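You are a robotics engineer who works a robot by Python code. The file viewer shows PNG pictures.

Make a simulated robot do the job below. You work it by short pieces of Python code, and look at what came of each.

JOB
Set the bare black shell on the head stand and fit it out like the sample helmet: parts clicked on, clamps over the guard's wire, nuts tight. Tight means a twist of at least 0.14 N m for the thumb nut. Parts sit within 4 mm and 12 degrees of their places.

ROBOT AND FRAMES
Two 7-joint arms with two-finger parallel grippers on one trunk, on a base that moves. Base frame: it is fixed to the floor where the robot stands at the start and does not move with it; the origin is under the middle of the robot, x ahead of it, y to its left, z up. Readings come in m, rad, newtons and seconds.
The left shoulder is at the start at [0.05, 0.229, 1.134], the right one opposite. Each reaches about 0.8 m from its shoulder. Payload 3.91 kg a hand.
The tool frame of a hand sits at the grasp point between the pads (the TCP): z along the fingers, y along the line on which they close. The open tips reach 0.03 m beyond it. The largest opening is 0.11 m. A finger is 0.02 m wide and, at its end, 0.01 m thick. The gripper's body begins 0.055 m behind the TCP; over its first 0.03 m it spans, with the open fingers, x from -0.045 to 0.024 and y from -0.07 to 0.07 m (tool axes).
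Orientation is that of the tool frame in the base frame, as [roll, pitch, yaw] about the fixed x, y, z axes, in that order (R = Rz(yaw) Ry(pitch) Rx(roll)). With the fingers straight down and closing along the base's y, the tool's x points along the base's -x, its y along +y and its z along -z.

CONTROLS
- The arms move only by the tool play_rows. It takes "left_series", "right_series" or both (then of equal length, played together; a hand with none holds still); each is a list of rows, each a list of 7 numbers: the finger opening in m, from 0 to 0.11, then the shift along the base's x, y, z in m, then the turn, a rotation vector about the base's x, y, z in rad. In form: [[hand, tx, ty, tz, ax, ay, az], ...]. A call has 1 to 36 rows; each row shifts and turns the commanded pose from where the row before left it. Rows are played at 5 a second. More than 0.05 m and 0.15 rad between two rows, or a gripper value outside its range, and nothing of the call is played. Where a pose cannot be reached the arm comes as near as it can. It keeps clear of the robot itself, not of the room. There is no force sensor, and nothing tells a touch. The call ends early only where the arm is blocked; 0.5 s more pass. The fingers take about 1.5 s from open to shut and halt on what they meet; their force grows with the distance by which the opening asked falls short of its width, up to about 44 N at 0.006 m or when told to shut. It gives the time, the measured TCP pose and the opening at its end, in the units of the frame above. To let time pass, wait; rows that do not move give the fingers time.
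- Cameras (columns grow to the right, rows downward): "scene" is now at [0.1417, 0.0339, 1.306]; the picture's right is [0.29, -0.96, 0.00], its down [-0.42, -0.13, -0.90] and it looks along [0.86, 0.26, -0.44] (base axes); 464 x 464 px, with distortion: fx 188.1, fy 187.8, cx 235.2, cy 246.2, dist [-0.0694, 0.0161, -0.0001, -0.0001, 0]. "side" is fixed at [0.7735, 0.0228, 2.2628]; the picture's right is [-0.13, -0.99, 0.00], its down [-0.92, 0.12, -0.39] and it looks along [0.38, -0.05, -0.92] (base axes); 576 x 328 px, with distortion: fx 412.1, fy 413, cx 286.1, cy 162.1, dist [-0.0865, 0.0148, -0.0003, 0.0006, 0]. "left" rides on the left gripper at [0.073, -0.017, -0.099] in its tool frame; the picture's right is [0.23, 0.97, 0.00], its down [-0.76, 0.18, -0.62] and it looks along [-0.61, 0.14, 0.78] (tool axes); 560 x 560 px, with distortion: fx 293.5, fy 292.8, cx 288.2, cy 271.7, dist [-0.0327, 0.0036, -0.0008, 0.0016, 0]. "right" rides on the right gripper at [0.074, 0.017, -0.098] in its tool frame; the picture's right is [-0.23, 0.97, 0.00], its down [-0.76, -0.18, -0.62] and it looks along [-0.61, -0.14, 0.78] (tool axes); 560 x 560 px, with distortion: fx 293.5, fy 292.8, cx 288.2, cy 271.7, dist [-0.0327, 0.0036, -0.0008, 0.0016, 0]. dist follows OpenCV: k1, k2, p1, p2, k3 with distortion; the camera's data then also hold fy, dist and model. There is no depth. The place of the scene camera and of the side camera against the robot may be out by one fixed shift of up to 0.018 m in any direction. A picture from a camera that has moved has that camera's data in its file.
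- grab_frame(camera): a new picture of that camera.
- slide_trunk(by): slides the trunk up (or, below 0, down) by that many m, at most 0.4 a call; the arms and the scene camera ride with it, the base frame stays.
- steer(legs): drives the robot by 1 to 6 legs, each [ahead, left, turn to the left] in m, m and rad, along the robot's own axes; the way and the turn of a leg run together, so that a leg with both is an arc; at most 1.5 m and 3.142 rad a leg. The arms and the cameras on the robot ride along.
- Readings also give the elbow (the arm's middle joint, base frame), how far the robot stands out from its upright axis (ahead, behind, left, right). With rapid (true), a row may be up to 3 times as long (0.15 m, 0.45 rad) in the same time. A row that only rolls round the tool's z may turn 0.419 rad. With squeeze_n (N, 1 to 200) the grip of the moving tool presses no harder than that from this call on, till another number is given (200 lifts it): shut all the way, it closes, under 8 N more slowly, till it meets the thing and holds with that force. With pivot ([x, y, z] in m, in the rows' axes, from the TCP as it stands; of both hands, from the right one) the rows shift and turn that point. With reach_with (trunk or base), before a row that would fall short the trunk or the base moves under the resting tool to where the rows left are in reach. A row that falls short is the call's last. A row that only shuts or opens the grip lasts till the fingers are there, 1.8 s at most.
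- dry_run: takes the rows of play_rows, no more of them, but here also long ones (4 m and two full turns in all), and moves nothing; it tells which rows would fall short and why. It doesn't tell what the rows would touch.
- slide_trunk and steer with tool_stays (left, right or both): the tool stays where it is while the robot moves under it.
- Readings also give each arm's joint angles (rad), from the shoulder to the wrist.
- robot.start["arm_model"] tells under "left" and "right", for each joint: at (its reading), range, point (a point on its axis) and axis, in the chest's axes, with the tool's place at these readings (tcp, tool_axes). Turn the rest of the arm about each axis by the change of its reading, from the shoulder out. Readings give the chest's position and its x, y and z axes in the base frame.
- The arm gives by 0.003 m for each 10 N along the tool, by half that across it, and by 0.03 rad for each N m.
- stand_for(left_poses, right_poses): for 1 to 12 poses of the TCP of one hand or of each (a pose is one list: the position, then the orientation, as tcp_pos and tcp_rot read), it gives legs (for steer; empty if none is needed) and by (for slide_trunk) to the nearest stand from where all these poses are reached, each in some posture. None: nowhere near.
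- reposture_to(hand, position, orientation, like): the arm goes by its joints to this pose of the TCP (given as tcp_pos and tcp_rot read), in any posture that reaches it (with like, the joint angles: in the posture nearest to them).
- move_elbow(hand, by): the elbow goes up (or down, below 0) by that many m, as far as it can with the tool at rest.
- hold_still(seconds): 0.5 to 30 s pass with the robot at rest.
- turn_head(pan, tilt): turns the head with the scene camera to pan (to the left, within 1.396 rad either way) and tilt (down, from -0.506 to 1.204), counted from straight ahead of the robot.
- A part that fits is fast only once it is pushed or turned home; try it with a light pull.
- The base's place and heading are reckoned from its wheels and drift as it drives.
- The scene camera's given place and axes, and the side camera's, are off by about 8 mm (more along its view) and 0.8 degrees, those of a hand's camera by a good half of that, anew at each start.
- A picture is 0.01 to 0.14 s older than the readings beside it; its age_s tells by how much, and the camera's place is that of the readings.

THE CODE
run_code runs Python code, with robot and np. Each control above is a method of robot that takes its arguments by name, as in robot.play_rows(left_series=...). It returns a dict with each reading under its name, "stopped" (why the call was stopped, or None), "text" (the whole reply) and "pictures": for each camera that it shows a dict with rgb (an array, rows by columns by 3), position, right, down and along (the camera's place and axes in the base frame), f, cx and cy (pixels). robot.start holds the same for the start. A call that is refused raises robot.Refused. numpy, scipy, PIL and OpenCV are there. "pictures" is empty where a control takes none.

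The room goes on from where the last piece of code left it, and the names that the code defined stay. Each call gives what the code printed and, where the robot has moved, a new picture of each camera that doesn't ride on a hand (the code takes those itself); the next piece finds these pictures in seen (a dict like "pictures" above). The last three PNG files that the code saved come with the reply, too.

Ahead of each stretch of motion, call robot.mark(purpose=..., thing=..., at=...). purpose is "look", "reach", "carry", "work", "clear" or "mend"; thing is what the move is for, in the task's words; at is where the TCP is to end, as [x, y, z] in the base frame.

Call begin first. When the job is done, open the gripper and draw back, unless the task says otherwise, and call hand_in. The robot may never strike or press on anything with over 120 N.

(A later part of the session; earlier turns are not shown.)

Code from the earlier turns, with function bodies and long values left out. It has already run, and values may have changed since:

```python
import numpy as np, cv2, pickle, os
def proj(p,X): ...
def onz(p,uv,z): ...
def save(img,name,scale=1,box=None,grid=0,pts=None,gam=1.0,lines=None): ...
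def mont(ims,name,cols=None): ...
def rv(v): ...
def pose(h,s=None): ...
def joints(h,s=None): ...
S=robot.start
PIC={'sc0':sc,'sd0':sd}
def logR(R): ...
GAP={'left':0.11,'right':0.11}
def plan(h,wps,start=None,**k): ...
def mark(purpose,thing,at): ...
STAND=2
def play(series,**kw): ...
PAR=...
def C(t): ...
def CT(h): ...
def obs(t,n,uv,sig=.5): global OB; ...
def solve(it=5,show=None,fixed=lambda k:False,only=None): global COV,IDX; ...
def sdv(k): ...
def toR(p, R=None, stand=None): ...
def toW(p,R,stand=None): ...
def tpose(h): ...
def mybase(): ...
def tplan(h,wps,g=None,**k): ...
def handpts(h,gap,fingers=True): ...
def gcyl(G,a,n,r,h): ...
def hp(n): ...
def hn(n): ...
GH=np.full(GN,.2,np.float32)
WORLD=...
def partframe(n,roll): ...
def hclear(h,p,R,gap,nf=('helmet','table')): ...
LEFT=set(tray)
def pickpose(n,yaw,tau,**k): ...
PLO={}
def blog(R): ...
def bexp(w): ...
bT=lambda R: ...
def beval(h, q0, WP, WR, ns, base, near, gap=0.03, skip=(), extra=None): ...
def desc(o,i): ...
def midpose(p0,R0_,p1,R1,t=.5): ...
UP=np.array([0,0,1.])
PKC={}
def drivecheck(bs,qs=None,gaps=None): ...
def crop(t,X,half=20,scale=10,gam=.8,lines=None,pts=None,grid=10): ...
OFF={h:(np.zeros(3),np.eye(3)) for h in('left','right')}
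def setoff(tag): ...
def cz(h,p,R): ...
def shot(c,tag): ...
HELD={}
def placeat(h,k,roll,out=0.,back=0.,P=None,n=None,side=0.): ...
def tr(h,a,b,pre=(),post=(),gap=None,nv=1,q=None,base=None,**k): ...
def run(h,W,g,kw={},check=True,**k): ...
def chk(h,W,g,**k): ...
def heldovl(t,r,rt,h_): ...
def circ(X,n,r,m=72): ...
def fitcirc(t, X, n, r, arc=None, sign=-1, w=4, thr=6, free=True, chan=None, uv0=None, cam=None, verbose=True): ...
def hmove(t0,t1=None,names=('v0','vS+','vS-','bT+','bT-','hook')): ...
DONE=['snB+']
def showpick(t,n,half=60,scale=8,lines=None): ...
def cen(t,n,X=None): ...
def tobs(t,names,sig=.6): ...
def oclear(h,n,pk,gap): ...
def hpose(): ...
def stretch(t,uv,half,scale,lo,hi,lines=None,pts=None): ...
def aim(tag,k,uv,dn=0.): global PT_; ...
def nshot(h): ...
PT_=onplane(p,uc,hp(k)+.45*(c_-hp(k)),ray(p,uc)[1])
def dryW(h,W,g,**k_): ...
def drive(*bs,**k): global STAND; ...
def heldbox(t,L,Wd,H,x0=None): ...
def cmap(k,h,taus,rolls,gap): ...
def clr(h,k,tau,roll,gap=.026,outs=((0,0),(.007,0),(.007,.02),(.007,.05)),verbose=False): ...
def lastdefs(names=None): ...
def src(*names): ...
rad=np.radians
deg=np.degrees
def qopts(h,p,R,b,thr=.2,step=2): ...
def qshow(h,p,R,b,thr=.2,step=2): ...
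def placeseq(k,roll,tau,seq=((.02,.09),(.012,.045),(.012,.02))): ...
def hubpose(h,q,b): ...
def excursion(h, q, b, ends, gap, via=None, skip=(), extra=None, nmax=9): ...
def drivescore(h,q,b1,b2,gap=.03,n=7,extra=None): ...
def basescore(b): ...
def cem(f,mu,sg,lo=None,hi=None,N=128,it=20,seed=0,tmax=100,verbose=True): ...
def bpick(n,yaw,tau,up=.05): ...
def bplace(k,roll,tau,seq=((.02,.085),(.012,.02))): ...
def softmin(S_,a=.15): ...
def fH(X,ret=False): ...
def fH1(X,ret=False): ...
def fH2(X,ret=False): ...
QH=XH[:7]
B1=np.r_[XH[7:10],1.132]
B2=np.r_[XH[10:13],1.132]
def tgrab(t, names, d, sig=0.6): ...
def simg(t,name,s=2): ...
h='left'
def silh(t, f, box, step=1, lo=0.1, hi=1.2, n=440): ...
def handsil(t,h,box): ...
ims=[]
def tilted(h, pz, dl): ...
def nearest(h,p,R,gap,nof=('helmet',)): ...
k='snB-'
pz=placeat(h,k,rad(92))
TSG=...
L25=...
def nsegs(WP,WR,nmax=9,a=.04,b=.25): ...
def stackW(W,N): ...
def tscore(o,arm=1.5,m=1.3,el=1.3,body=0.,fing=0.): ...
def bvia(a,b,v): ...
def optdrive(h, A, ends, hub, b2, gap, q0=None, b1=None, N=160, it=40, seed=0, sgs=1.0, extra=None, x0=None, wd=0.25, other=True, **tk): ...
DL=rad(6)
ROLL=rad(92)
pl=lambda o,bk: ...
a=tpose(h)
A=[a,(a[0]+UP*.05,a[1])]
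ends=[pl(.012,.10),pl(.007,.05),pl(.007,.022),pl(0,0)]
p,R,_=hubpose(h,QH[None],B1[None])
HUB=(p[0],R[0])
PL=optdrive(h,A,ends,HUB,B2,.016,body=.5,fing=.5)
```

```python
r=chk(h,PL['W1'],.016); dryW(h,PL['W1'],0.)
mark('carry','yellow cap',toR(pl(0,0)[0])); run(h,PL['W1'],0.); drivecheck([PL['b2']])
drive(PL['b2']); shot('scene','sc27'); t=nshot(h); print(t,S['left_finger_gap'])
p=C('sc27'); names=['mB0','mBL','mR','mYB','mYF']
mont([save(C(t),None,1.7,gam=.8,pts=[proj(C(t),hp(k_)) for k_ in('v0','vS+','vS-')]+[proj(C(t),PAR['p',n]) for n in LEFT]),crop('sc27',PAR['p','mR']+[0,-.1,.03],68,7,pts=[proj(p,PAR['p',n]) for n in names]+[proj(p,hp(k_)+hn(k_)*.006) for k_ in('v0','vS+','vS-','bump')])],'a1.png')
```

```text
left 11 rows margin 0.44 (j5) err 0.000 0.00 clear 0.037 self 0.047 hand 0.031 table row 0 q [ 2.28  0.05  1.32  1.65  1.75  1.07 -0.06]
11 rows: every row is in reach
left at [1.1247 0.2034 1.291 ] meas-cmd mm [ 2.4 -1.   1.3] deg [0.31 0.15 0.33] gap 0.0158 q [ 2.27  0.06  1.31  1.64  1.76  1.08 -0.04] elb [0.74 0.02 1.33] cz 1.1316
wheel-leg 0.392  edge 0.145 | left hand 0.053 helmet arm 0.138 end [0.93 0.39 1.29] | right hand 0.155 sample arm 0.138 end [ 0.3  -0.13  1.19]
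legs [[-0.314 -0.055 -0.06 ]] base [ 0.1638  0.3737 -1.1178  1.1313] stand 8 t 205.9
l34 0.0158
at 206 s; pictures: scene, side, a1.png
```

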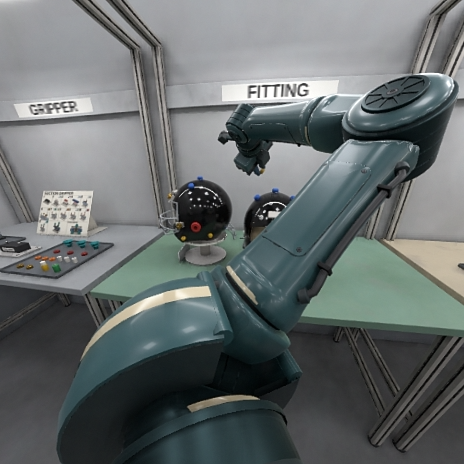

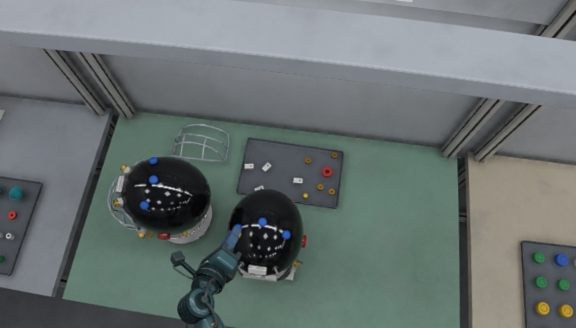

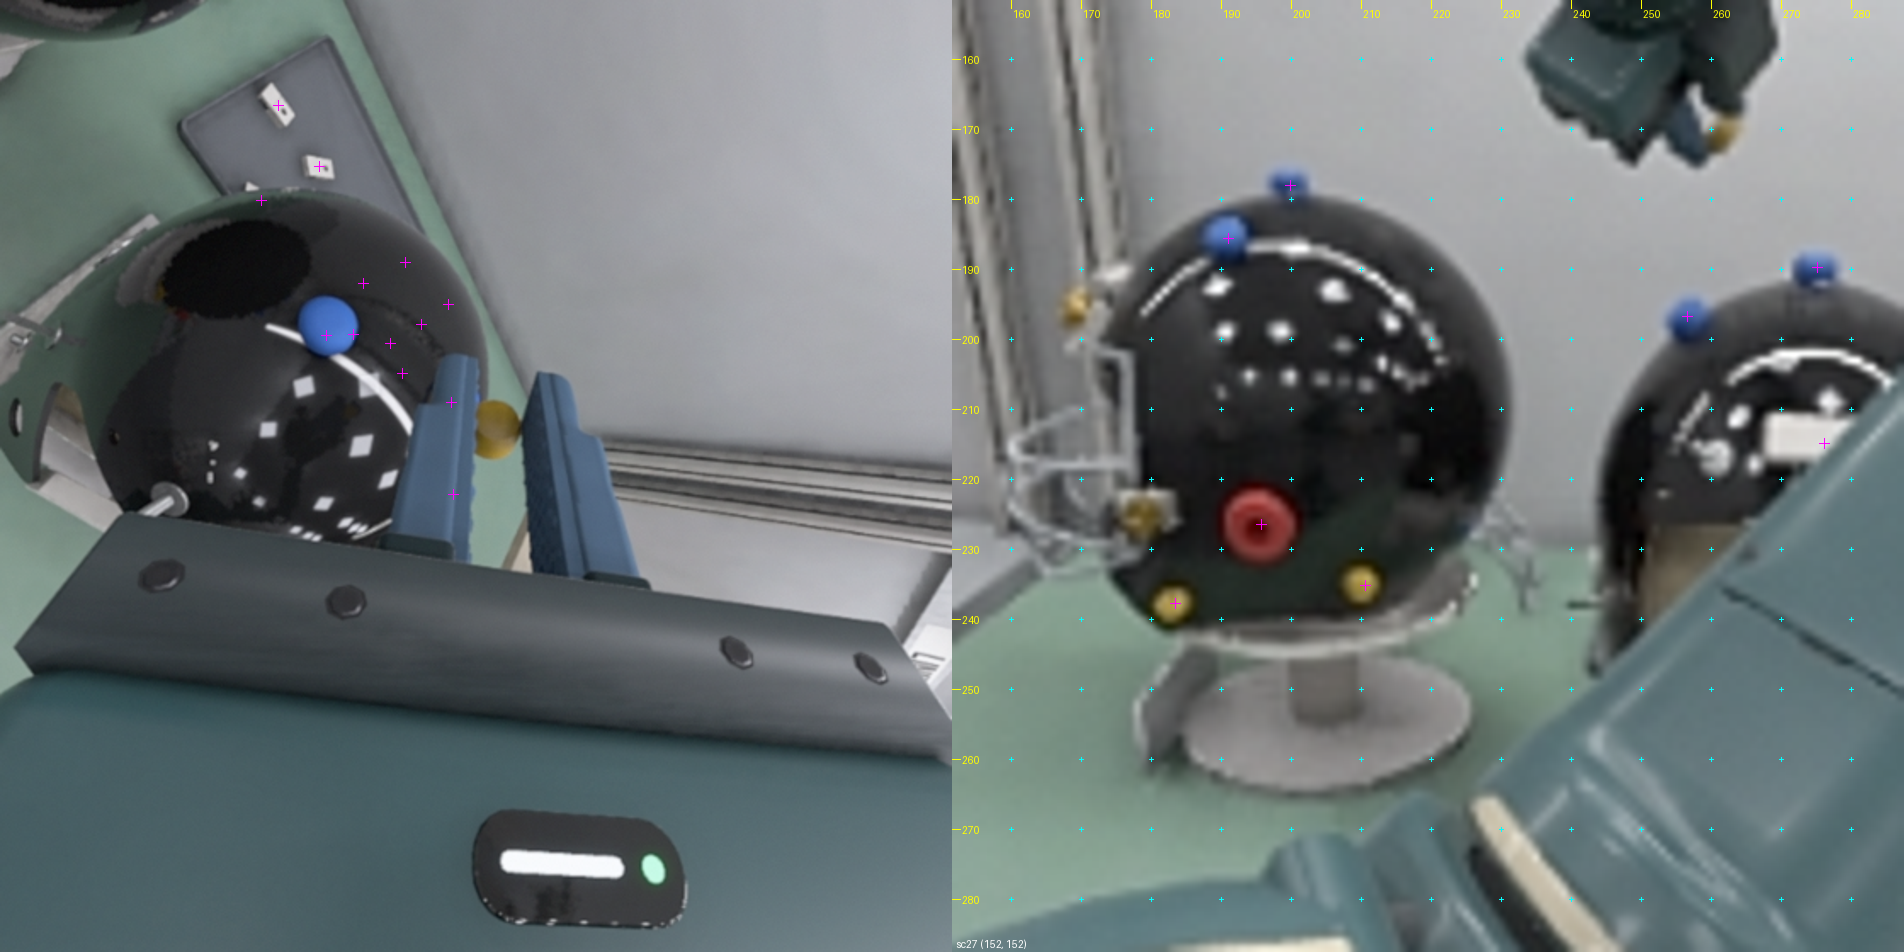

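```python
for n in names: obs('sc27',n,cen('sc27',n),.6)
tobs(t,['C1','C2']); solve(2,show=('sc27',)); print(mybase(),sdv(('dr',STAND)))
a=tpose(h); W,qe,s=tr(h,a,pl(.012,.085),[],[pl(.02,.13)],gap=.016,nv=1,near=[3]); r=chk(h,W,.016); dryW(h,W,0.); print([w[0].round(3) for w in W])
r=chk(h,W+[pl(.007,.05),pl(.007,.022),pl(0,0)],.016)
```

```text
C1 [-0.3 -0.6] C2 [-0.   0.1] l34 2 rms 0.19 worst C2 [-0.1 -0.2] | nuis [-0.  -0.1 -0. ] [ 0.01 -0.   -0.  ]
sc27 5 rms 0.16 worst mYB [0.2 0.2] | nuis [0.1 0.1 0. ] [-0.02  0.02 -0.  ]
[ 0.1639  0.3706 -1.1156  1.1313] [0.0028 0.0066 0.0067]
1.00 m 1.01 arm 1.44 self 4.20 body 1.58 fing 1.07 err 1.49 el 2.96 rows 10 q [ 2.66  1.19  1.89  1.43  2.18  1.55 -0.65]
left 11 rows margin 0.31 (j6) err 0.000 0.00 clear 0.037 self 0.048 hand 0.018 helmet row 6 q [ 2.64  1.19  1.9   1.43  2.19  1.56 -0.64]
11 rows: every row is in reach
[array([0.922, 0.388, 1.29 ]), array([0.876, 0.463, 1.142]), array([0.918, 0.511, 0.978]), array([0.956, 0.486, 0.98 ])]
left 13 rows margin 0.31 (j6) err 0.000 0.00 clear 0.038 self 0.048 hand -0.000 helmet row 12 q [ 2.61  1.3   2.2   1.13  2.06  1.24 -0.6 ]
at 206 s; pictures: scene, side
```

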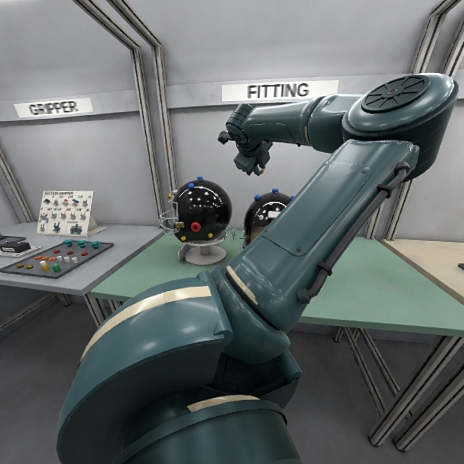

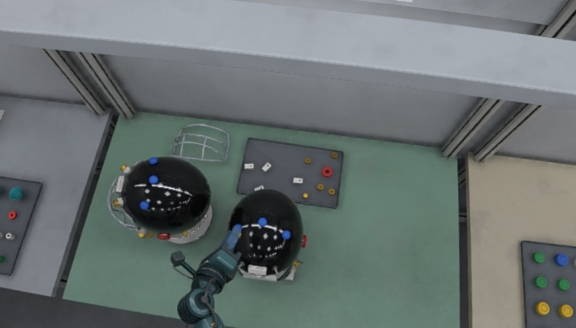

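```python
W[1]=(W[1][0]+[0,.018,0],W[1][1]); r=chk(h,W,.016); run(h,W,0.); t=nshot(h); print(t)
p=C(t); ks=['snB-','snF-','ear-','bS-']
mont([save(p,None,1.7,gam=.6,pts=[proj(p,hp(k_)) for k_ in ks]+[proj(p,PAR['p','mYB'])]),crop(t,hp(k),50,9,gam=.5,pts=[proj(p,hp(k))],lines=[proj(p,circ(hp(k),hn(k),.008))])],'a1.png')
```

```text
left 12 rows margin 0.28 (j1) err 0.000 0.00 clear 0.037 self 0.049 hand 0.021 table row 10 q [ 2.69  1.19  1.87  1.43  2.17  1.54 -0.65]
left at [0.9566 0.5076 0.9811] meas-cmd mm [ 2.9 -3.2  1.1] deg [ 0.15 -0.13 -0.  ] gap 0.0157 q [ 2.62  1.18  1.91  1.43  2.2   1.56 -0.64] elb [0.67 0.52 1.21] cz 1.1286
l35
at 209 s; pictures: scene, side, a1.png
```

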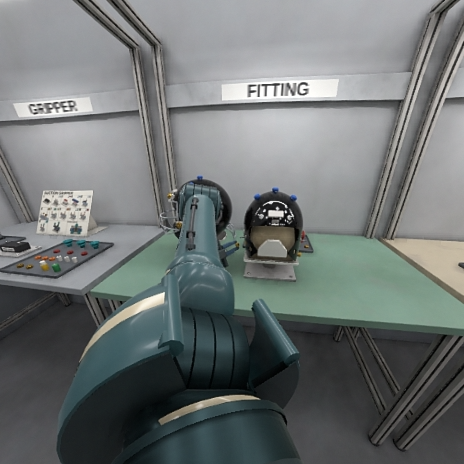

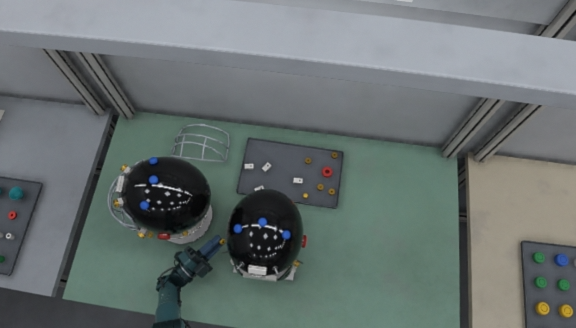

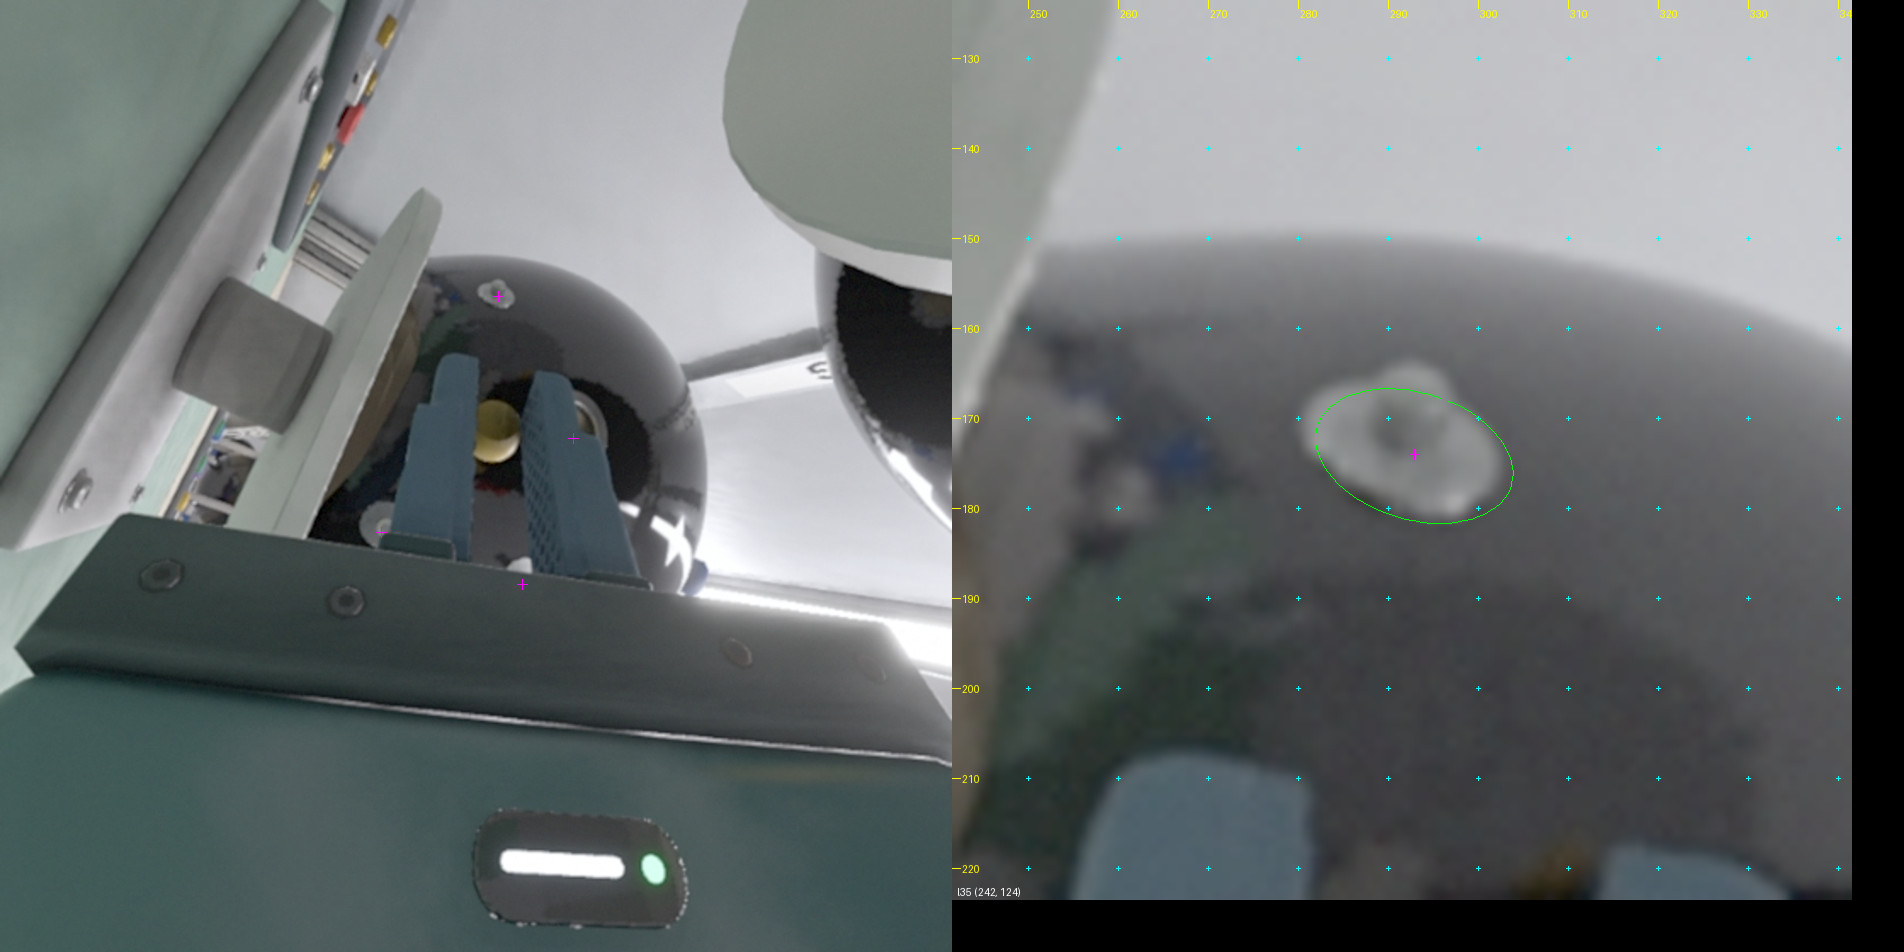

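```python
uv,L_=fitcirc(t,hp(k),hn(k),.008,arc=[(130,410)],w=3,thr=3); print(uv); obs(t,'H:'+k,uv,.5); solve(2,show=(t,)); hpose(); setoff(t)
for o,bk in((.0085,.05),(.0085,.024),(.0085,.01),(.0085,0),(0,0)): print(o,bk,nearest(h,*pl(o,bk),.016))
DL=rad(6.5); W=[tpose(h),cz(h,*pl(.008,.05)),cz(h,*pl(.008,.024))]; run(h,W,0.,v=.025); t=nshot(h); print(t); p=C(t); hmove('sd15')
uv,L_=fitcirc(t,hp(k),hn(k),.008,arc=[(130,410)],w=4,thr=3)
mont([save(p,None,1.7,gam=.6,pts=[proj(p,hp(k_)) for k_ in ks]),crop(t,np.array([290,225.]),50,9,gam=.5,pts=[proj(p,hp(k))],lines=[L_]+heldovl(t,.0085,.007,.010))],'a1.png')
```

```text
l35 shift [-1.5 -1.2] r 7.9 n 60 med 0.20
[291.5219 172.8768]
l35 1 rms 0.09 worst H:snB- [0.1 0.1] | nuis [0.3 0.2 0.1] [-0.01  0.02  0.01]
H [0.9954 0.3265 1.0747] [   0.17    0.1  -179.  ]
offset cmd-true mm [-2.5  3.3 -1.2] deg [-0.2   0.14  0.02]
0.0085 0.05 {'table': (21.0, [81, -17, -108]), 'sample': (14.4, [24, 61, -78]), 'helmet': (38.9, [-34, -42, -57])}
0.0085 0.024 {'table': (20.2, [81, -17, -108]), 'sample': (8.9, [24, 61, -102]), 'helmet': (26.2, [-45, -22, -57])}
0.0085 0.01 {'table': (19.7, [81, -17, -108]), 'sample': (5.8, [24, 61, -102]), 'helmet': (22.7, [-34, -42, -57])}
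0.0085 0 {'table': (19.4, [81, -17, -108]), 'sample': (8.1, [24, 61, -78]), 'helmet': (18.6, [-34, -42, -57])}
0 0 {'table': (23.0, [81, -17, -108]), 'sample': (12.0, [81, -17, -108]), 'helmet': (11.5, [-34, -42, -57])}
left at [1.0085 0.485  0.9798] meas-cmd mm [ 1.9 -1.1  1.5] deg [ 0.38 -0.04 -0.32] gap 0.0157 q [ 2.6   1.25  2.1   1.2   2.13  1.34 -0.59] elb [0.68 0.53 1.19] cz 1.1286
l36
shell moved mm:  v0(0.8,-1.8) vS+(0.6,-1.7) vS-(1.5,-2.0) bT+(-0.2,0.1) bT-(2.2,-0.1) hook(12.0,-9.1)?
l36 shift [ 1.8 -0. ] r 7.2 n 31 med 0.08
at 210 s; pictures: scene, side, a1.png
```

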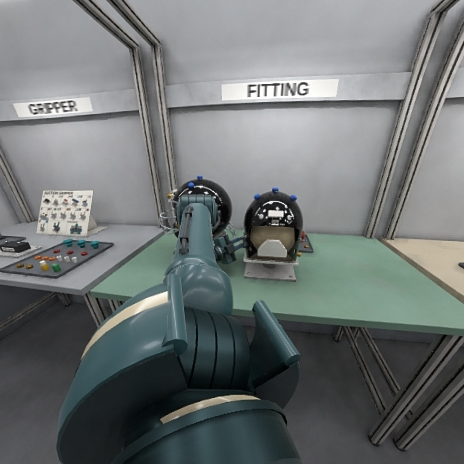

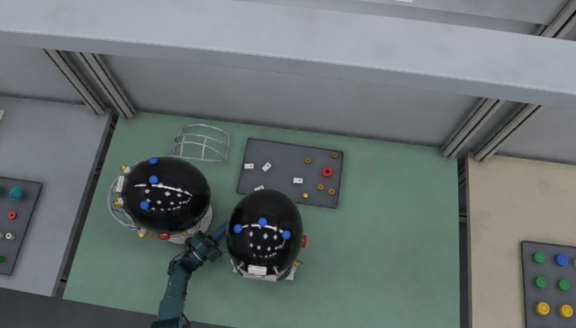

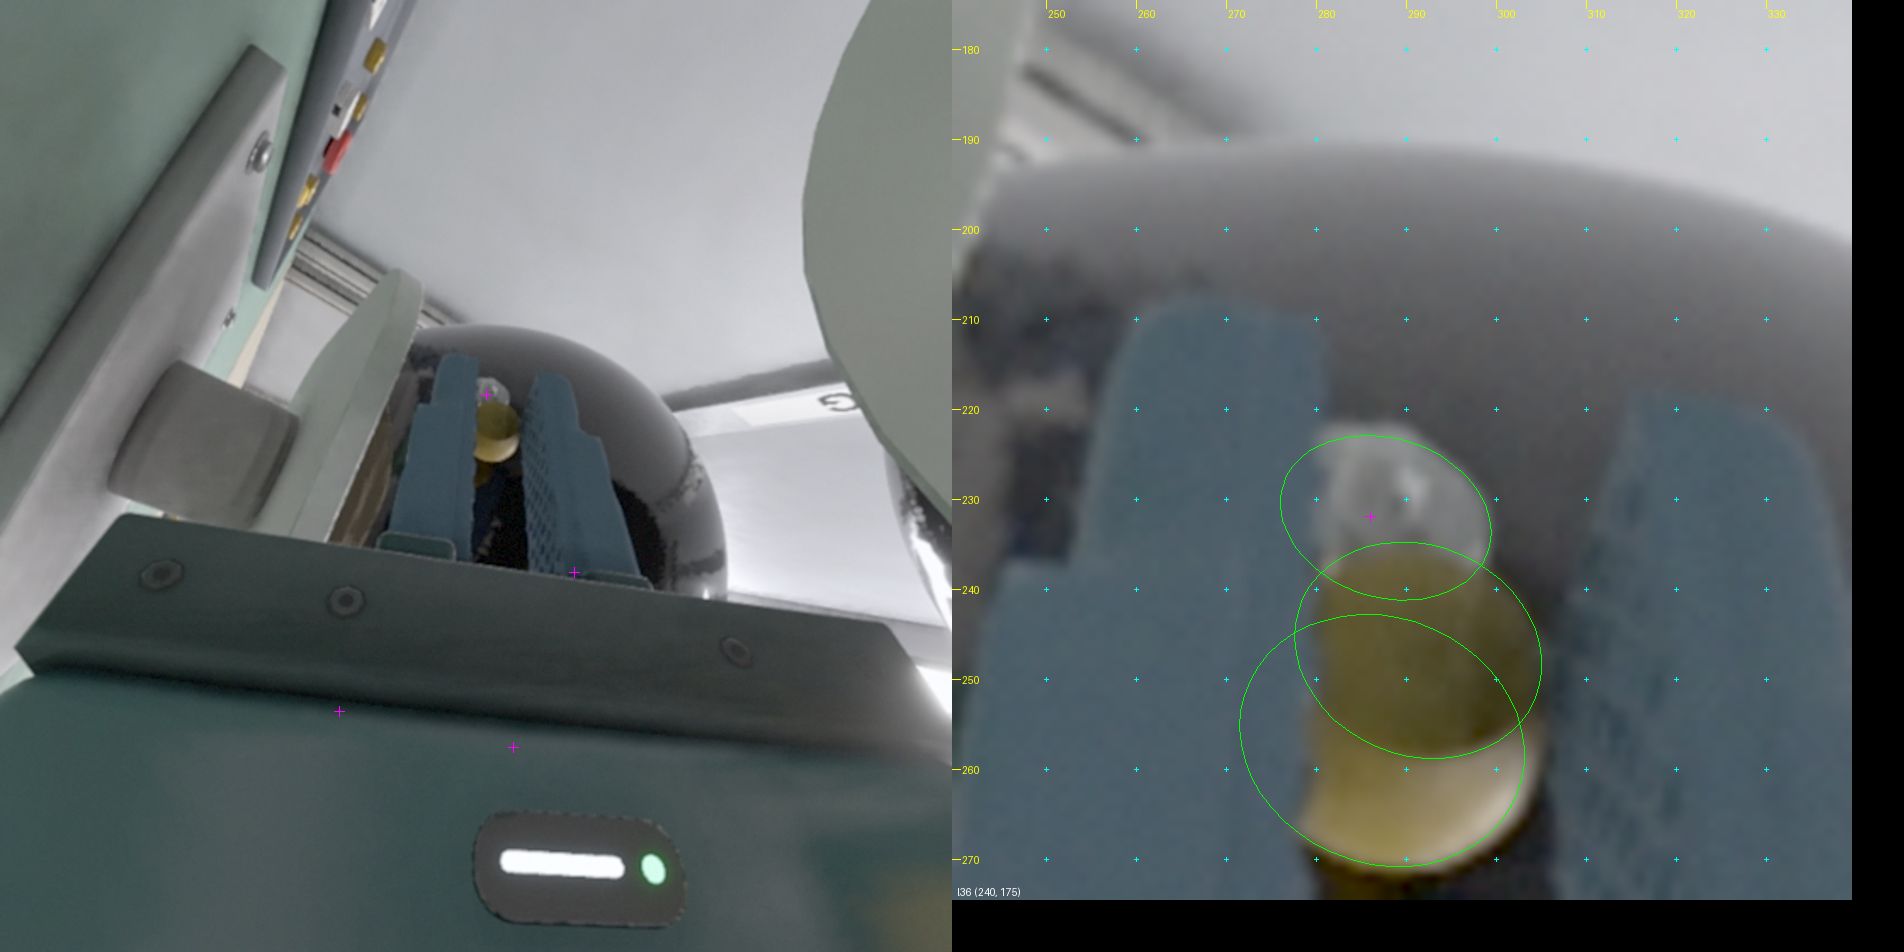

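```python
L25+='''
def heldat(h,tag=None):
    p,R=toW(*pose(h)); p=p-OFF[h][0]; R=OFF[h][1].T@R; return p+R@HELD[h][0],R@HELD[h][1]
def movek(h,k,fn,obs_,v=.01,blend=.002,g=0.):
    W=[tpose(h)]+[cz(h,*fn(*x)) for x in obs_]; run(h,W,g,v=v,blend=blend); c,F=heldat(h); G=partframe(hn(k),ROLL); print('  part vs aim (fwd,side,out) mm',(G.T@(c-PT_[k])*1e3).round(1),'tilt %.1f'%np.degrees(np.arccos(min(1,F[:,2]@hn(k)))))
'''
open('lib25.py','w').write(L25); exec(L25)
uv,L_=fitcirc(t,hp(k),hn(k),.0079,arc=[(-10,100)],w=2,thr=3,free=False); print(uv); aim(t,k,uv); print(type(PT_),PT_)
```

```text
l36 shift [ 0.5 -0.4] r 7.9 n 20 med 0.20
[286.5605 231.5275]
offset cmd-true mm [-1.8  0.7 -1.4] deg [-0.4   0.    0.35]
aim vs model mm [ 0.4 -0.   0.3]
<class 'numpy.ndarray'> [1.0426 0.4143 0.9903]
at 210 s; pictures: none, as the robot has not moved
```

```python
L25=L25.replace('PT_[k]','PT_'); open('lib25.py','w').write(L25); exec(L25)
pl=lambda o,bk:tilted(h,placeat(h,k,ROLL,o,bk,P=PT_),DL)
mark('work','yellow cap',toR(pl(0,0)[0])); movek(h,k,pl,[(.008,0),(-.008,0)],v=.009); t1=nshot(h); hmove('sd15')
movek(h,k,pl,[(.0035,0)],v=.007); t2=nshot(h); hmove('sd15'); print(t1,t2)
mont([crop(tt,np.array([290,240.]),60,8,gam=.6,lines=heldovl(tt,.0085,.007,.010)) for tt in(t1,t2)],'a1.png'); simg(t2,'a2.png',1.7)
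```

```text
left at [1.026  0.4631 0.9809] meas-cmd mm [ 1.5  2.5 -3.4] deg [0.26 0.63 0.51] gap 0.0161 q [ 2.59  1.26  2.2   1.17  2.11  1.24 -0.62] elb [0.68 0.53 1.19] cz 1.1307
  part vs aim (fwd,side,out) mm [ 0.8  2.1 -3.7] tilt 7.3
shell moved mm:  v0(-0.8,-4.4) vS+(-0.8,-3.9) vS-(0.9,-4.0)? bT+(-2.5,0.0) bT-(2.4,0.2) hook(11.9,-7.8)?
left at [1.0307 0.4681 0.9791] meas-cmd mm [ 2.2 -2.2 -0.4] deg [ 0.01  0.15 -0.16] gap 0.0158 q [ 2.58  1.3   2.23  1.11  2.07  1.23 -0.59] elb [0.68 0.54 1.18] cz 1.1292
  part vs aim (fwd,side,out) mm [2.9 0.8 2.5] tilt 6.4
shell moved mm:  v0(1.0,-2.4) vS+(0.3,-2.2) vS-(2.7,-2.4) bT+(-0.6,2.6) bT-(3.4,2.4) hook(11.7,-6.4)?
l37 l38
at 213 s; pictures: scene, side, a1.png, a2.png
```

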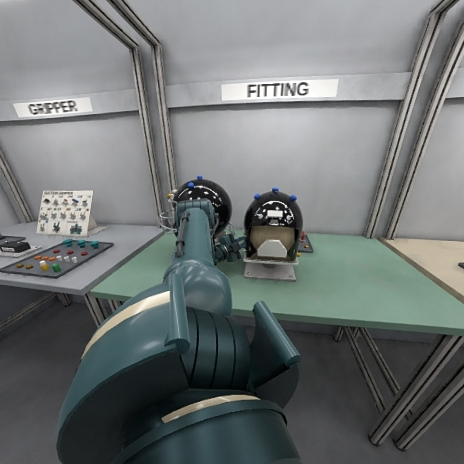

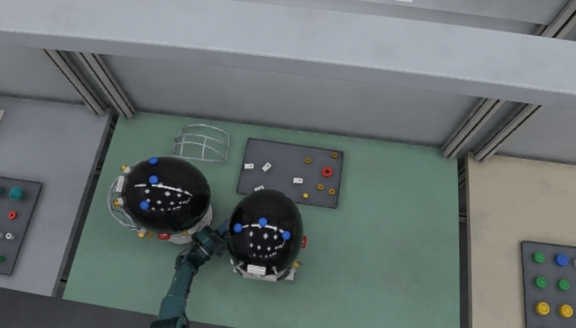

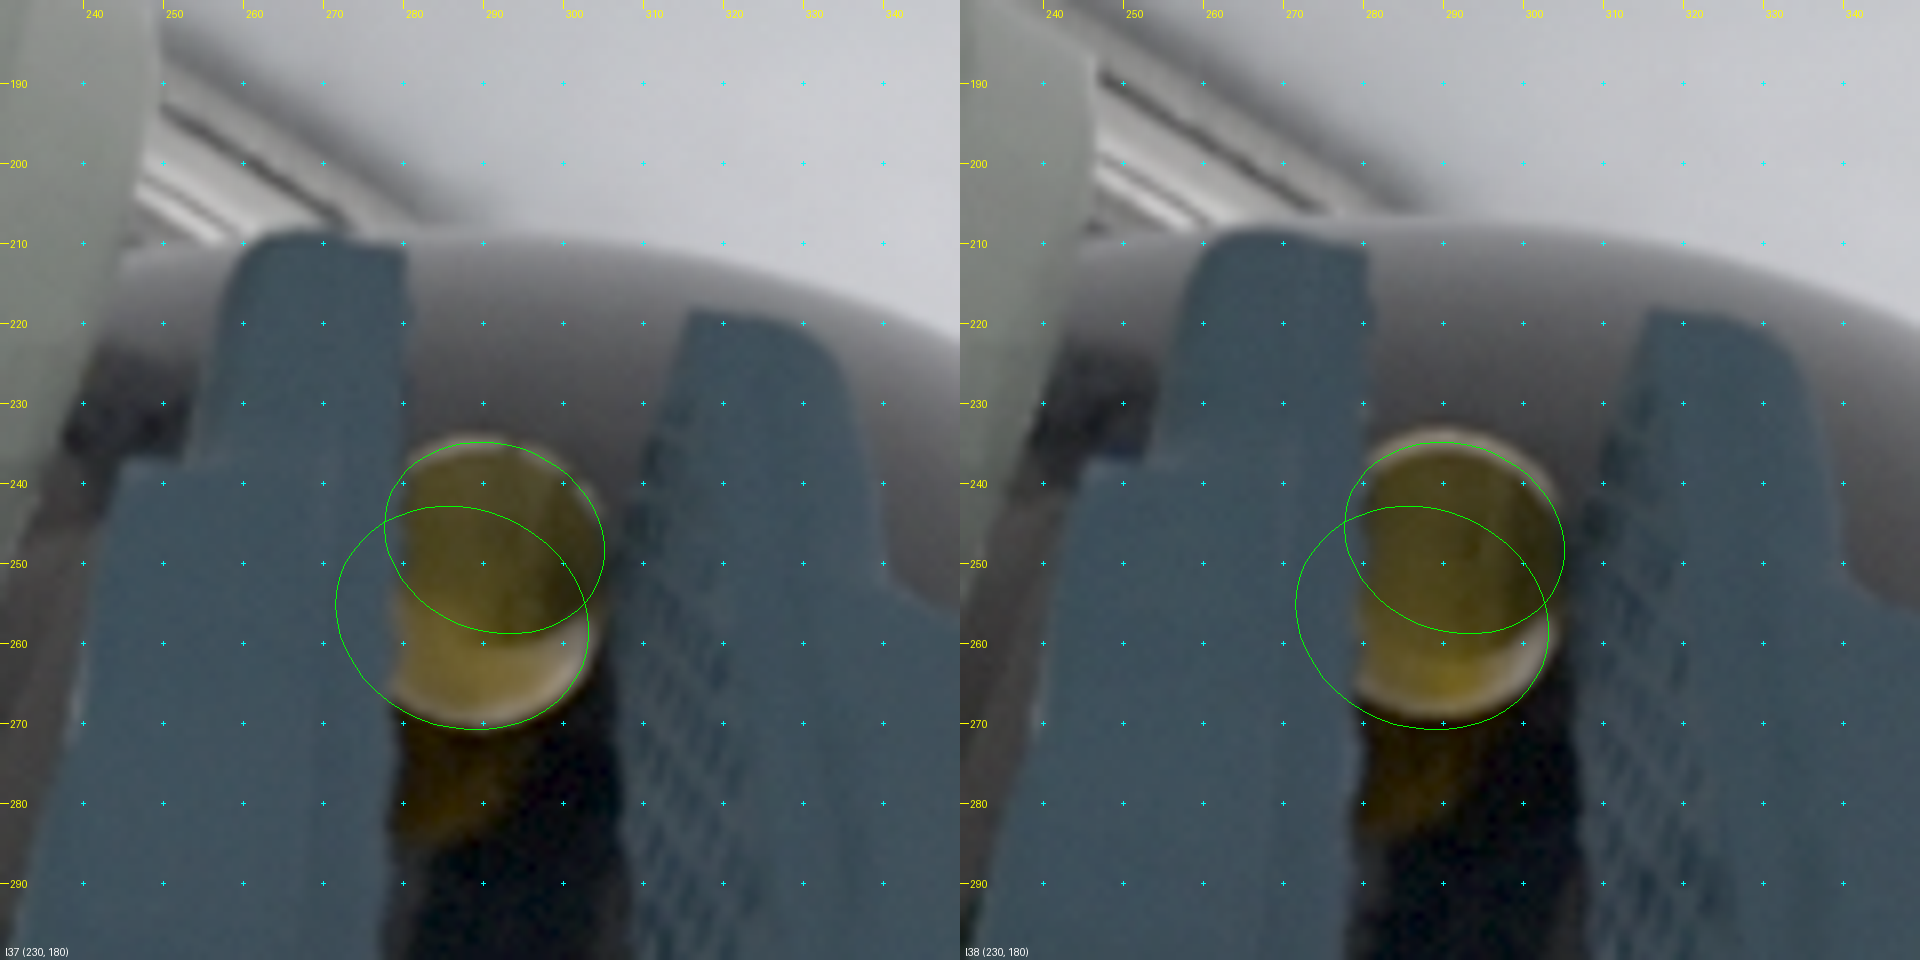

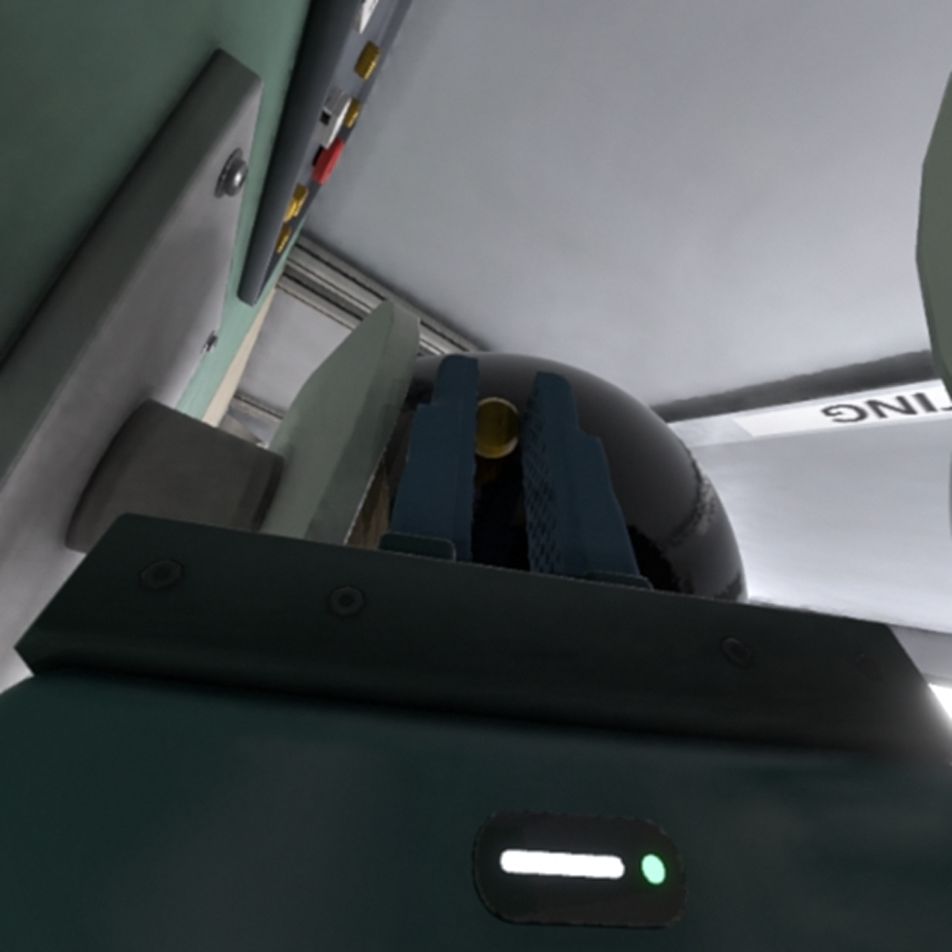

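```python
DONE.append(k); gcyl(GH,hp(k),hn(k),.0085,.012); PLO.clear(); PKC.clear()
for tau in (55,60,63):
    print(tau,[(ro,clr('left','ear-',tau,ro,.046)) for ro in (80,90,100)])
for yw in (10,20,30,40,50): 
    pk=pickpose('R2',rad(yw),rad(60),h0=.002); print(yw,'others %.1f'%(oclear(h,'R2',pk,.05)*1e3),{k_:round(float(v)*1e3,1) for k_,v in hclear(h,*pk,.05).items()})
```

```text
55 [(80, (0.004414166972041129, 'sample', (0.007, 0), [0.081, -0.017, -0.108], [0.935, 0.594, 0.985])), (90, (0.009017875134944914, 'sample', (0.007, 0), [0.081, -0.017, -0.108], [0.931, 0.595, 0.995])), (100, (0.014636350512504576, 'sample', (0.007, 0), [0.081, -0.017, -0.108], [0.929, 0.597, 1.006]))]
60 [(80, (0.014842890564352274, 'helmet', (0, 0), [-0.01, 0.023, 0.03], [0.991, 0.442, 1.055])), (90, (0.014601139713078738, 'helmet', (0, 0), [-0.01, 0.023, 0.03], [0.995, 0.442, 1.055])), (100, (0.01487638627924025, 'helmet', (0, 0), [-0.01, 0.023, 0.03], [0.999, 0.442, 1.054]))]
63 [(80, (0.014826247364282608, 'helmet', (0, 0), [-0.01, 0.023, 0.03], [0.991, 0.442, 1.055])), (90, (0.014638257807120681, 'helmet', (0, 0), [-0.01, 0.023, 0.03], [0.995, 0.442, 1.055])), (100, (0.014897421829402447, 'helmet', (0, 0), [-0.01, 0.023, 0.03], [0.999, 0.442, 1.054]))]
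10 others 6.2 {'table': 21.2, 'wall': 137.4, 'post': 385.5, 'sample': 155.0, 'helmet': 59.8}
20 others 4.0 {'table': 21.2, 'wall': 131.9, 'post': 374.8, 'sample': 155.0, 'helmet': 72.2}
30 others 4.1 {'table': 21.2, 'wall': 127.2, 'post': 359.2, 'sample': 155.0, 'helmet': 91.5}
40 others 5.8 {'table': 21.2, 'wall': 123.3, 'post': 339.8, 'sample': 155.0, 'helmet': 109.2}
50 others 5.0 {'table': 21.2, 'wall': 120.3, 'post': 315.1, 'sample': 155.0, 'helmet': 122.0}
at 213 s; pictures: none, as the robot has not moved
```

```python
TAU=rad(62); YAW=rad(35); pk=pickpose('R2',YAW,TAU,h0=.002); print(oclear(h,'R2',pk,.05))
a=tpose(h); plc=lambda o,bk:cz(h,*pl(o,bk))
for o,bk in((.0035,0),(.0035,.02),(.006,.05),(.012,.10)): print(o,bk,nearest(h,*pl(o,bk),.026,nof=()))
A=[a,plc(.0035,.025),plc(.008,.06),plc(.016,.11)]; hub=(PL['W2'][0][0],PL['W2'][0][1])
PL2=optdrive(h,A,[(pk[0]+UP*.08,pk[1]),(pk[0]+UP*.03,pk[1]),pk],hub,np.array([.35,.11,-1.12]),.04,body=.5,fing=.5)
```

```text
0.0007408602123100128
0.0035 0 {'table': (22.2, [81, -17, -108]), 'sample': (11.2, [81, -17, -108]), 'helmet': (0.0, [-10, -24, 30])}
0.0035 0.02 {'table': (22.8, [81, -17, -108]), 'sample': (10.2, [24, 61, -102]), 'helmet': (2.0, [-10, -24, 30])}
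0.006 0.05 {'table': (22.7, [81, -17, -108]), 'sample': (16.3, [24, 61, -78]), 'helmet': (10.8, [-10, -24, 30])}
0.012 0.1 {'table': (21.8, [81, -17, -108]), 'sample': (34.7, [24, 61, -55]), 'helmet': (31.3, [-10, -24, 30])}
cem 40 its best 0.777
m 1.36 arm 1.42 self 4.84 body 0.80 fing 0.61 err 1.48 el 2.50 rows 10 q [ 2.36  0.2   1.3   1.54  1.78  1.17 -0.04]
m 1.66 arm 1.53 self 4.76 body 1.29 fing 2.84 err 1.47 el 1.30 rows 10 q [1.16 0.28 1.3  0.77 1.2  0.83 1.11]
[0.95 1.   1.   1.   1.  ] b2 [ 0.395  0.236 -1.116  1.129] drive 0.27 hub [0.939 0.423 1.289] -> [1.17  0.287 1.289]
at 213 s; pictures: none, as the robot has not moved
```

```python
TAU=rad(60); YAW=rad(40); pk=pickpose('R2',YAW,TAU,h0=.002); A=[a,plc(.005,.025),plc(.009,.06),plc(.018,.115)]
PL2=optdrive(h,A,[(pk[0]+UP*.08,pk[1]),(pk[0]+UP*.03,pk[1]),pk],hub,np.array([.35,.11,-1.12]),.04,body=.6,fing=.5,wd=.12,arm=1.6)
W=PL2['W1']; r=chk(h,W,.022); dryW(h,W,.022)
```

```text
cem 40 its best 0.751
m 1.39 arm 1.40 self 4.63 body 0.74 fing 0.58 err 1.48 el 2.48 rows 10 q [2.34 0.16 1.3  1.52 1.68 1.13 0.1 ]
m 1.70 arm 2.40 self 4.62 body 1.94 fing 3.32 err 1.47 el 1.30 rows 9 q [1.18 0.3  1.33 0.77 1.18 0.89 1.13]
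[0.87 1.   1.   1.   1.  ] b2 [ 0.401  0.216 -1.117  1.129] drive 0.28 hub [0.935 0.41  1.293] -> [1.173 0.254 1.293]
left 12 rows margin 0.34 (j1) err 0.000 0.00 clear 0.036 self 0.058 hand 0.002 helmet row 0 q [2.34 0.16 1.3  1.52 1.68 1.13 0.1 ]
12 rows: every row is in reach
at 213 s; pictures: scene, side
```

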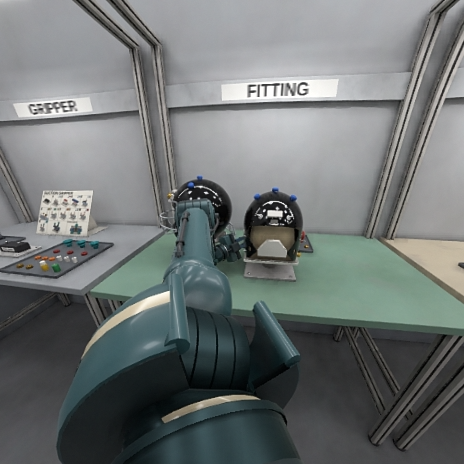

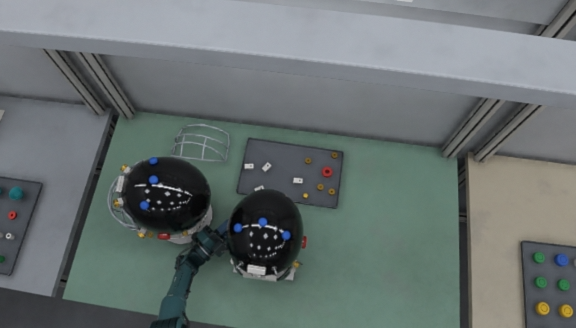

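```python
L25+='''
def trace(h,W,g,n=None,nof=(),**k):
    gs=g if np.ndim(g) else[g]*(len(W)-1); s,ps=plan(h,tplan(h,[(p,R,x) for (p,R),x in zip(W[1:],gs)]),**k); prev=s
    for i,x in enumerate(ps[:n]):
        m=(prev[0]+x[0])/2,rv(logR(x[1]@prev[1].T)/2)@prev[1],x[2]; prev=x; out={}
        for y in(m,x):
            p,R=toW(y[0],y[1]); 
            for k_,v in nearest(h,p-OFF[h][0],OFF[h][1].T@R,y[2],nof).items(): out[k_]=min(out.get(k_,(99,)),v)
        print(i,p.round(3),out)
def letgo(h,W,g0,gs,thing,nxt,at,**k):
    mark('clear',thing,toR(W[min(2,len(W)-1)][0])); play({h:[[g0,0,0,0,0,0,0]]},squeeze_n=200)
    mark('reach',nxt,toR(at)); run(h,W,gs,**k)
'''
open('lib25.py','w').write(L25); exec(L25)
gs=[.022,.022,.026,.045,.05]; trace(h,W,gs,7)
```

```text
0 [1.019 0.45  0.98 ] {'table': (22.2, [81, -17, -108]), 'sample': (8.9, [24, 61, -102]), 'helmet': (-2.3, [-10, -5, 30])}
1 [0.986 0.468 0.979] {'table': (21.9, [81, -17, -108]), 'sample': (12.2, [81, -17, -108]), 'helmet': (7.6, [-10, -22, 30])}
2 [0.948 0.492 0.978] {'table': (21.1, [81, -17, -108]), 'sample': (17.2, [24, 61, -55]), 'helmet': (20.3, [-10, -23, 30])}
3 [0.931 0.498 1.01 ] {'helmet': (33.1, [-10, -25, 30])}
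4 [0.933 0.492 1.052] {'helmet': (25.7, [-10, -28, 16]), 'sample': (33.7, [81, -17, -108])}
5 [0.934 0.486 1.093] {'sample': (27.7, [81, -17, -108]), 'helmet': (22.4, [-10, -30, 16])}
6 [0.935 0.476 1.134] {'sample': (39.2, [81, -17, -108]), 'helmet': (21.7, [-10, -32, 30])}
at 213 s; pictures: none, as the robot has not moved
```

```python
letgo(h,W,.022,gs,'yellow cap','red ear ring',pk[0]); hmove('sd15'); drivecheck([PL2['b2']]); drive(PL2['b2']); t=nshot(h); print(t); showpick(t,'R2')
```

```text
left at [0.9383 0.4327 1.2918] meas-cmd mm [ 3.6 -1.6 -1. ] deg [0.01 0.05 0.14] gap 0.0495 q [2.32 0.17 1.29 1.5  1.69 1.14 0.12] elb [0.55 0.28 1.34] cz 1.1292
shell moved mm:  v0(1.0,-2.3) vS+(0.5,-2.3) vS-(2.7,-2.3) bT+(-0.6,2.7) bT-(3.4,2.3) hook(11.7,-6.4)?
wheel-leg 0.454  edge 0.108 | left hand 0.048 helmet arm 0.138 end [1.18 0.25 1.29] | right hand 0.155 sample arm 0.138 end [ 0.53 -0.29  1.19]
legs [[ 0.244  0.145 -0.001]] base [ 0.4051  0.2097 -1.1243  1.1292] stand 9 t 218.5
l39
at 218 s; pictures: scene, side, a1.png
```

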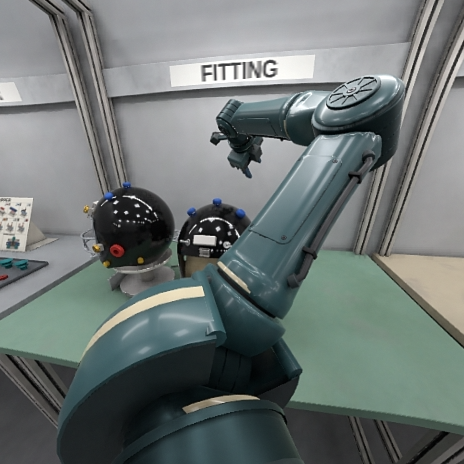

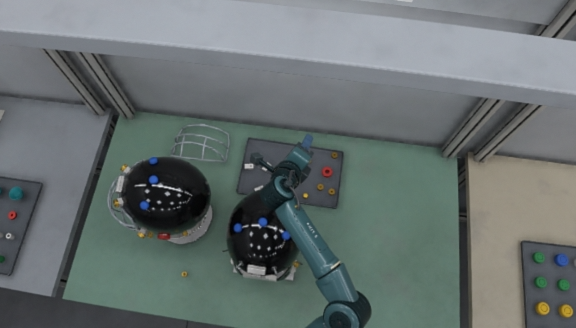

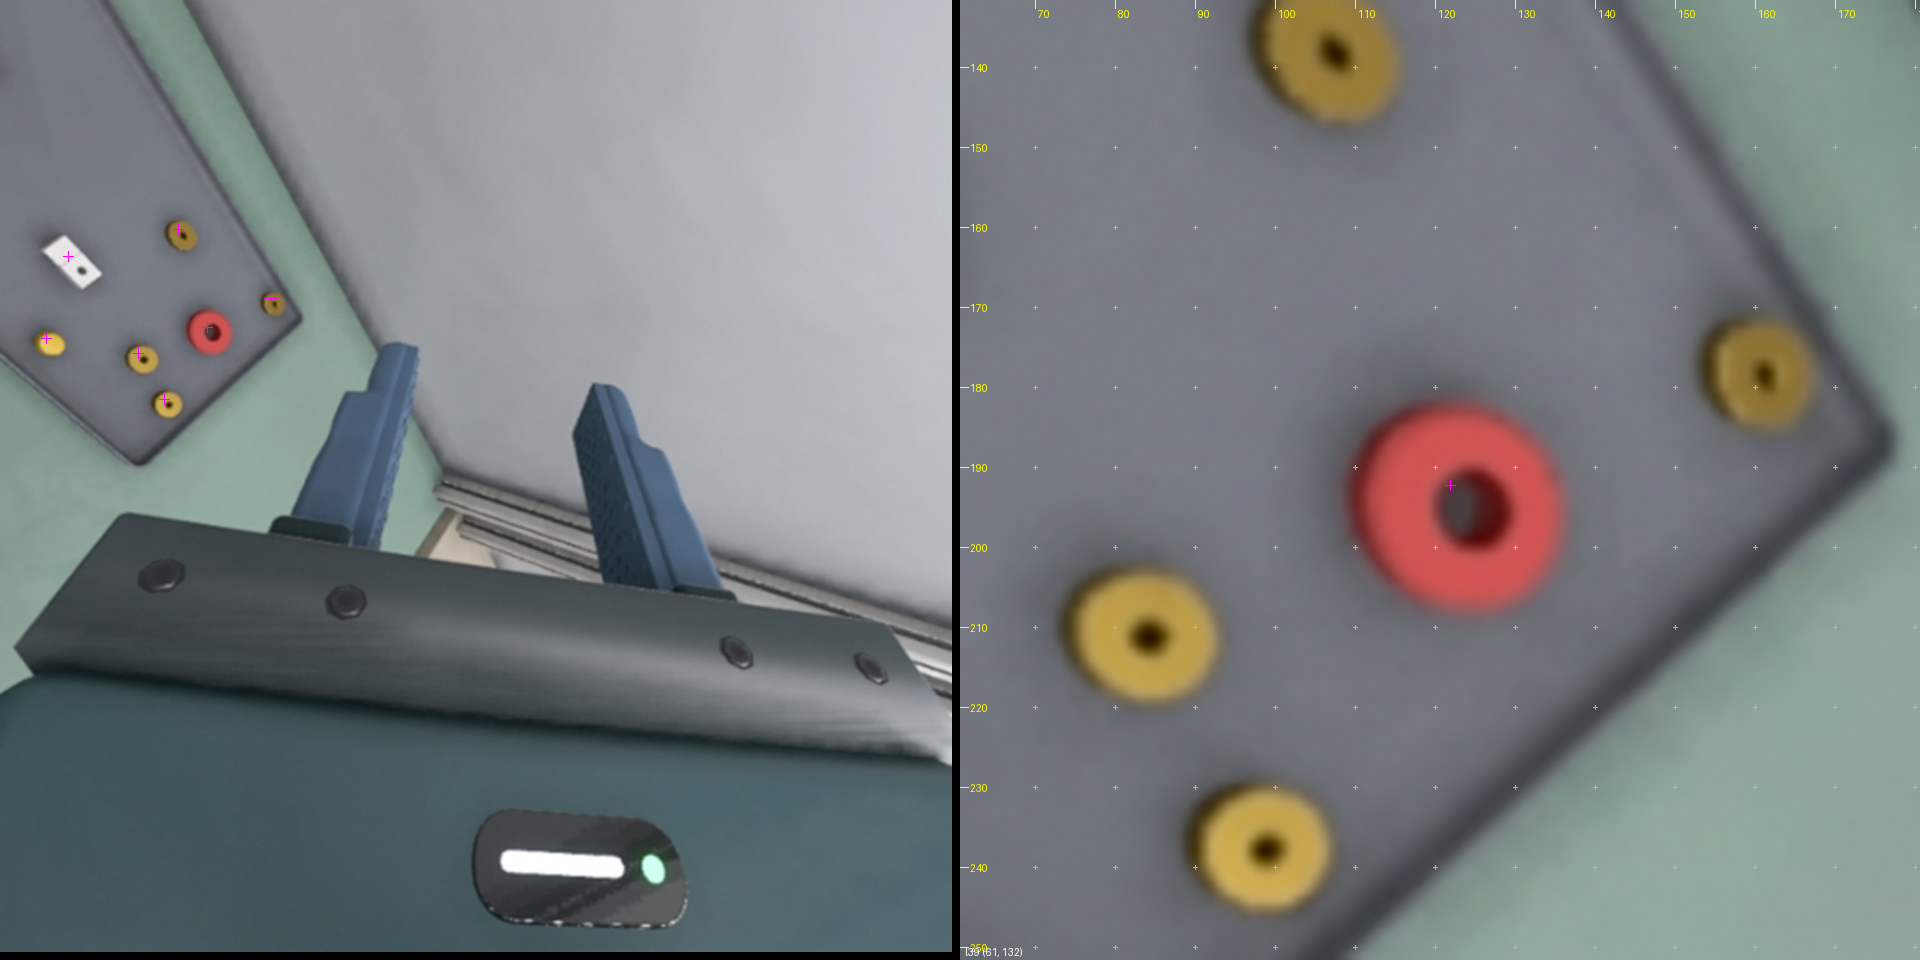

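```python
shot('side','sd26'); shot('scene','sc28'); tgrab(t,['R2','Y4','N1','N2','N3','N4','C4'],np.array([2,3]))
X=onz(C('sd26'),(184.5,274.3),.885); print(X)
mont([crop('sd26',np.array([184.,274]),14,30,gam=.8),crop('sc28',np.array([150.,300]),45,9.4,pts=[proj(C('sc28'),X)])],'a1.png')
mont([stretch(tt,np.array([290,250.]),26,12,10,130) for tt in('l36','l37','l38')],'a2.png')
```

```text
R2 [0.7 2.6] Y4 [1.8 3. ] N1 [0.8 2.9] N2 [1.5 3.3] N3 [1.6 2.8] N4 [1.3 2.6] C4 [2.1 3. ] l39 7 rms 0.22 worst R2 [0.4 0.1] | nuis [ 0. -0. -0.] [0.   0.01 0.01]
base [ 0.4062  0.2104 -1.1205  1.1292] sd [2.  4.  4.8]
[0.8641 0.5819 0.885 ]
at 218 s; pictures: a1.png, a2.png
```

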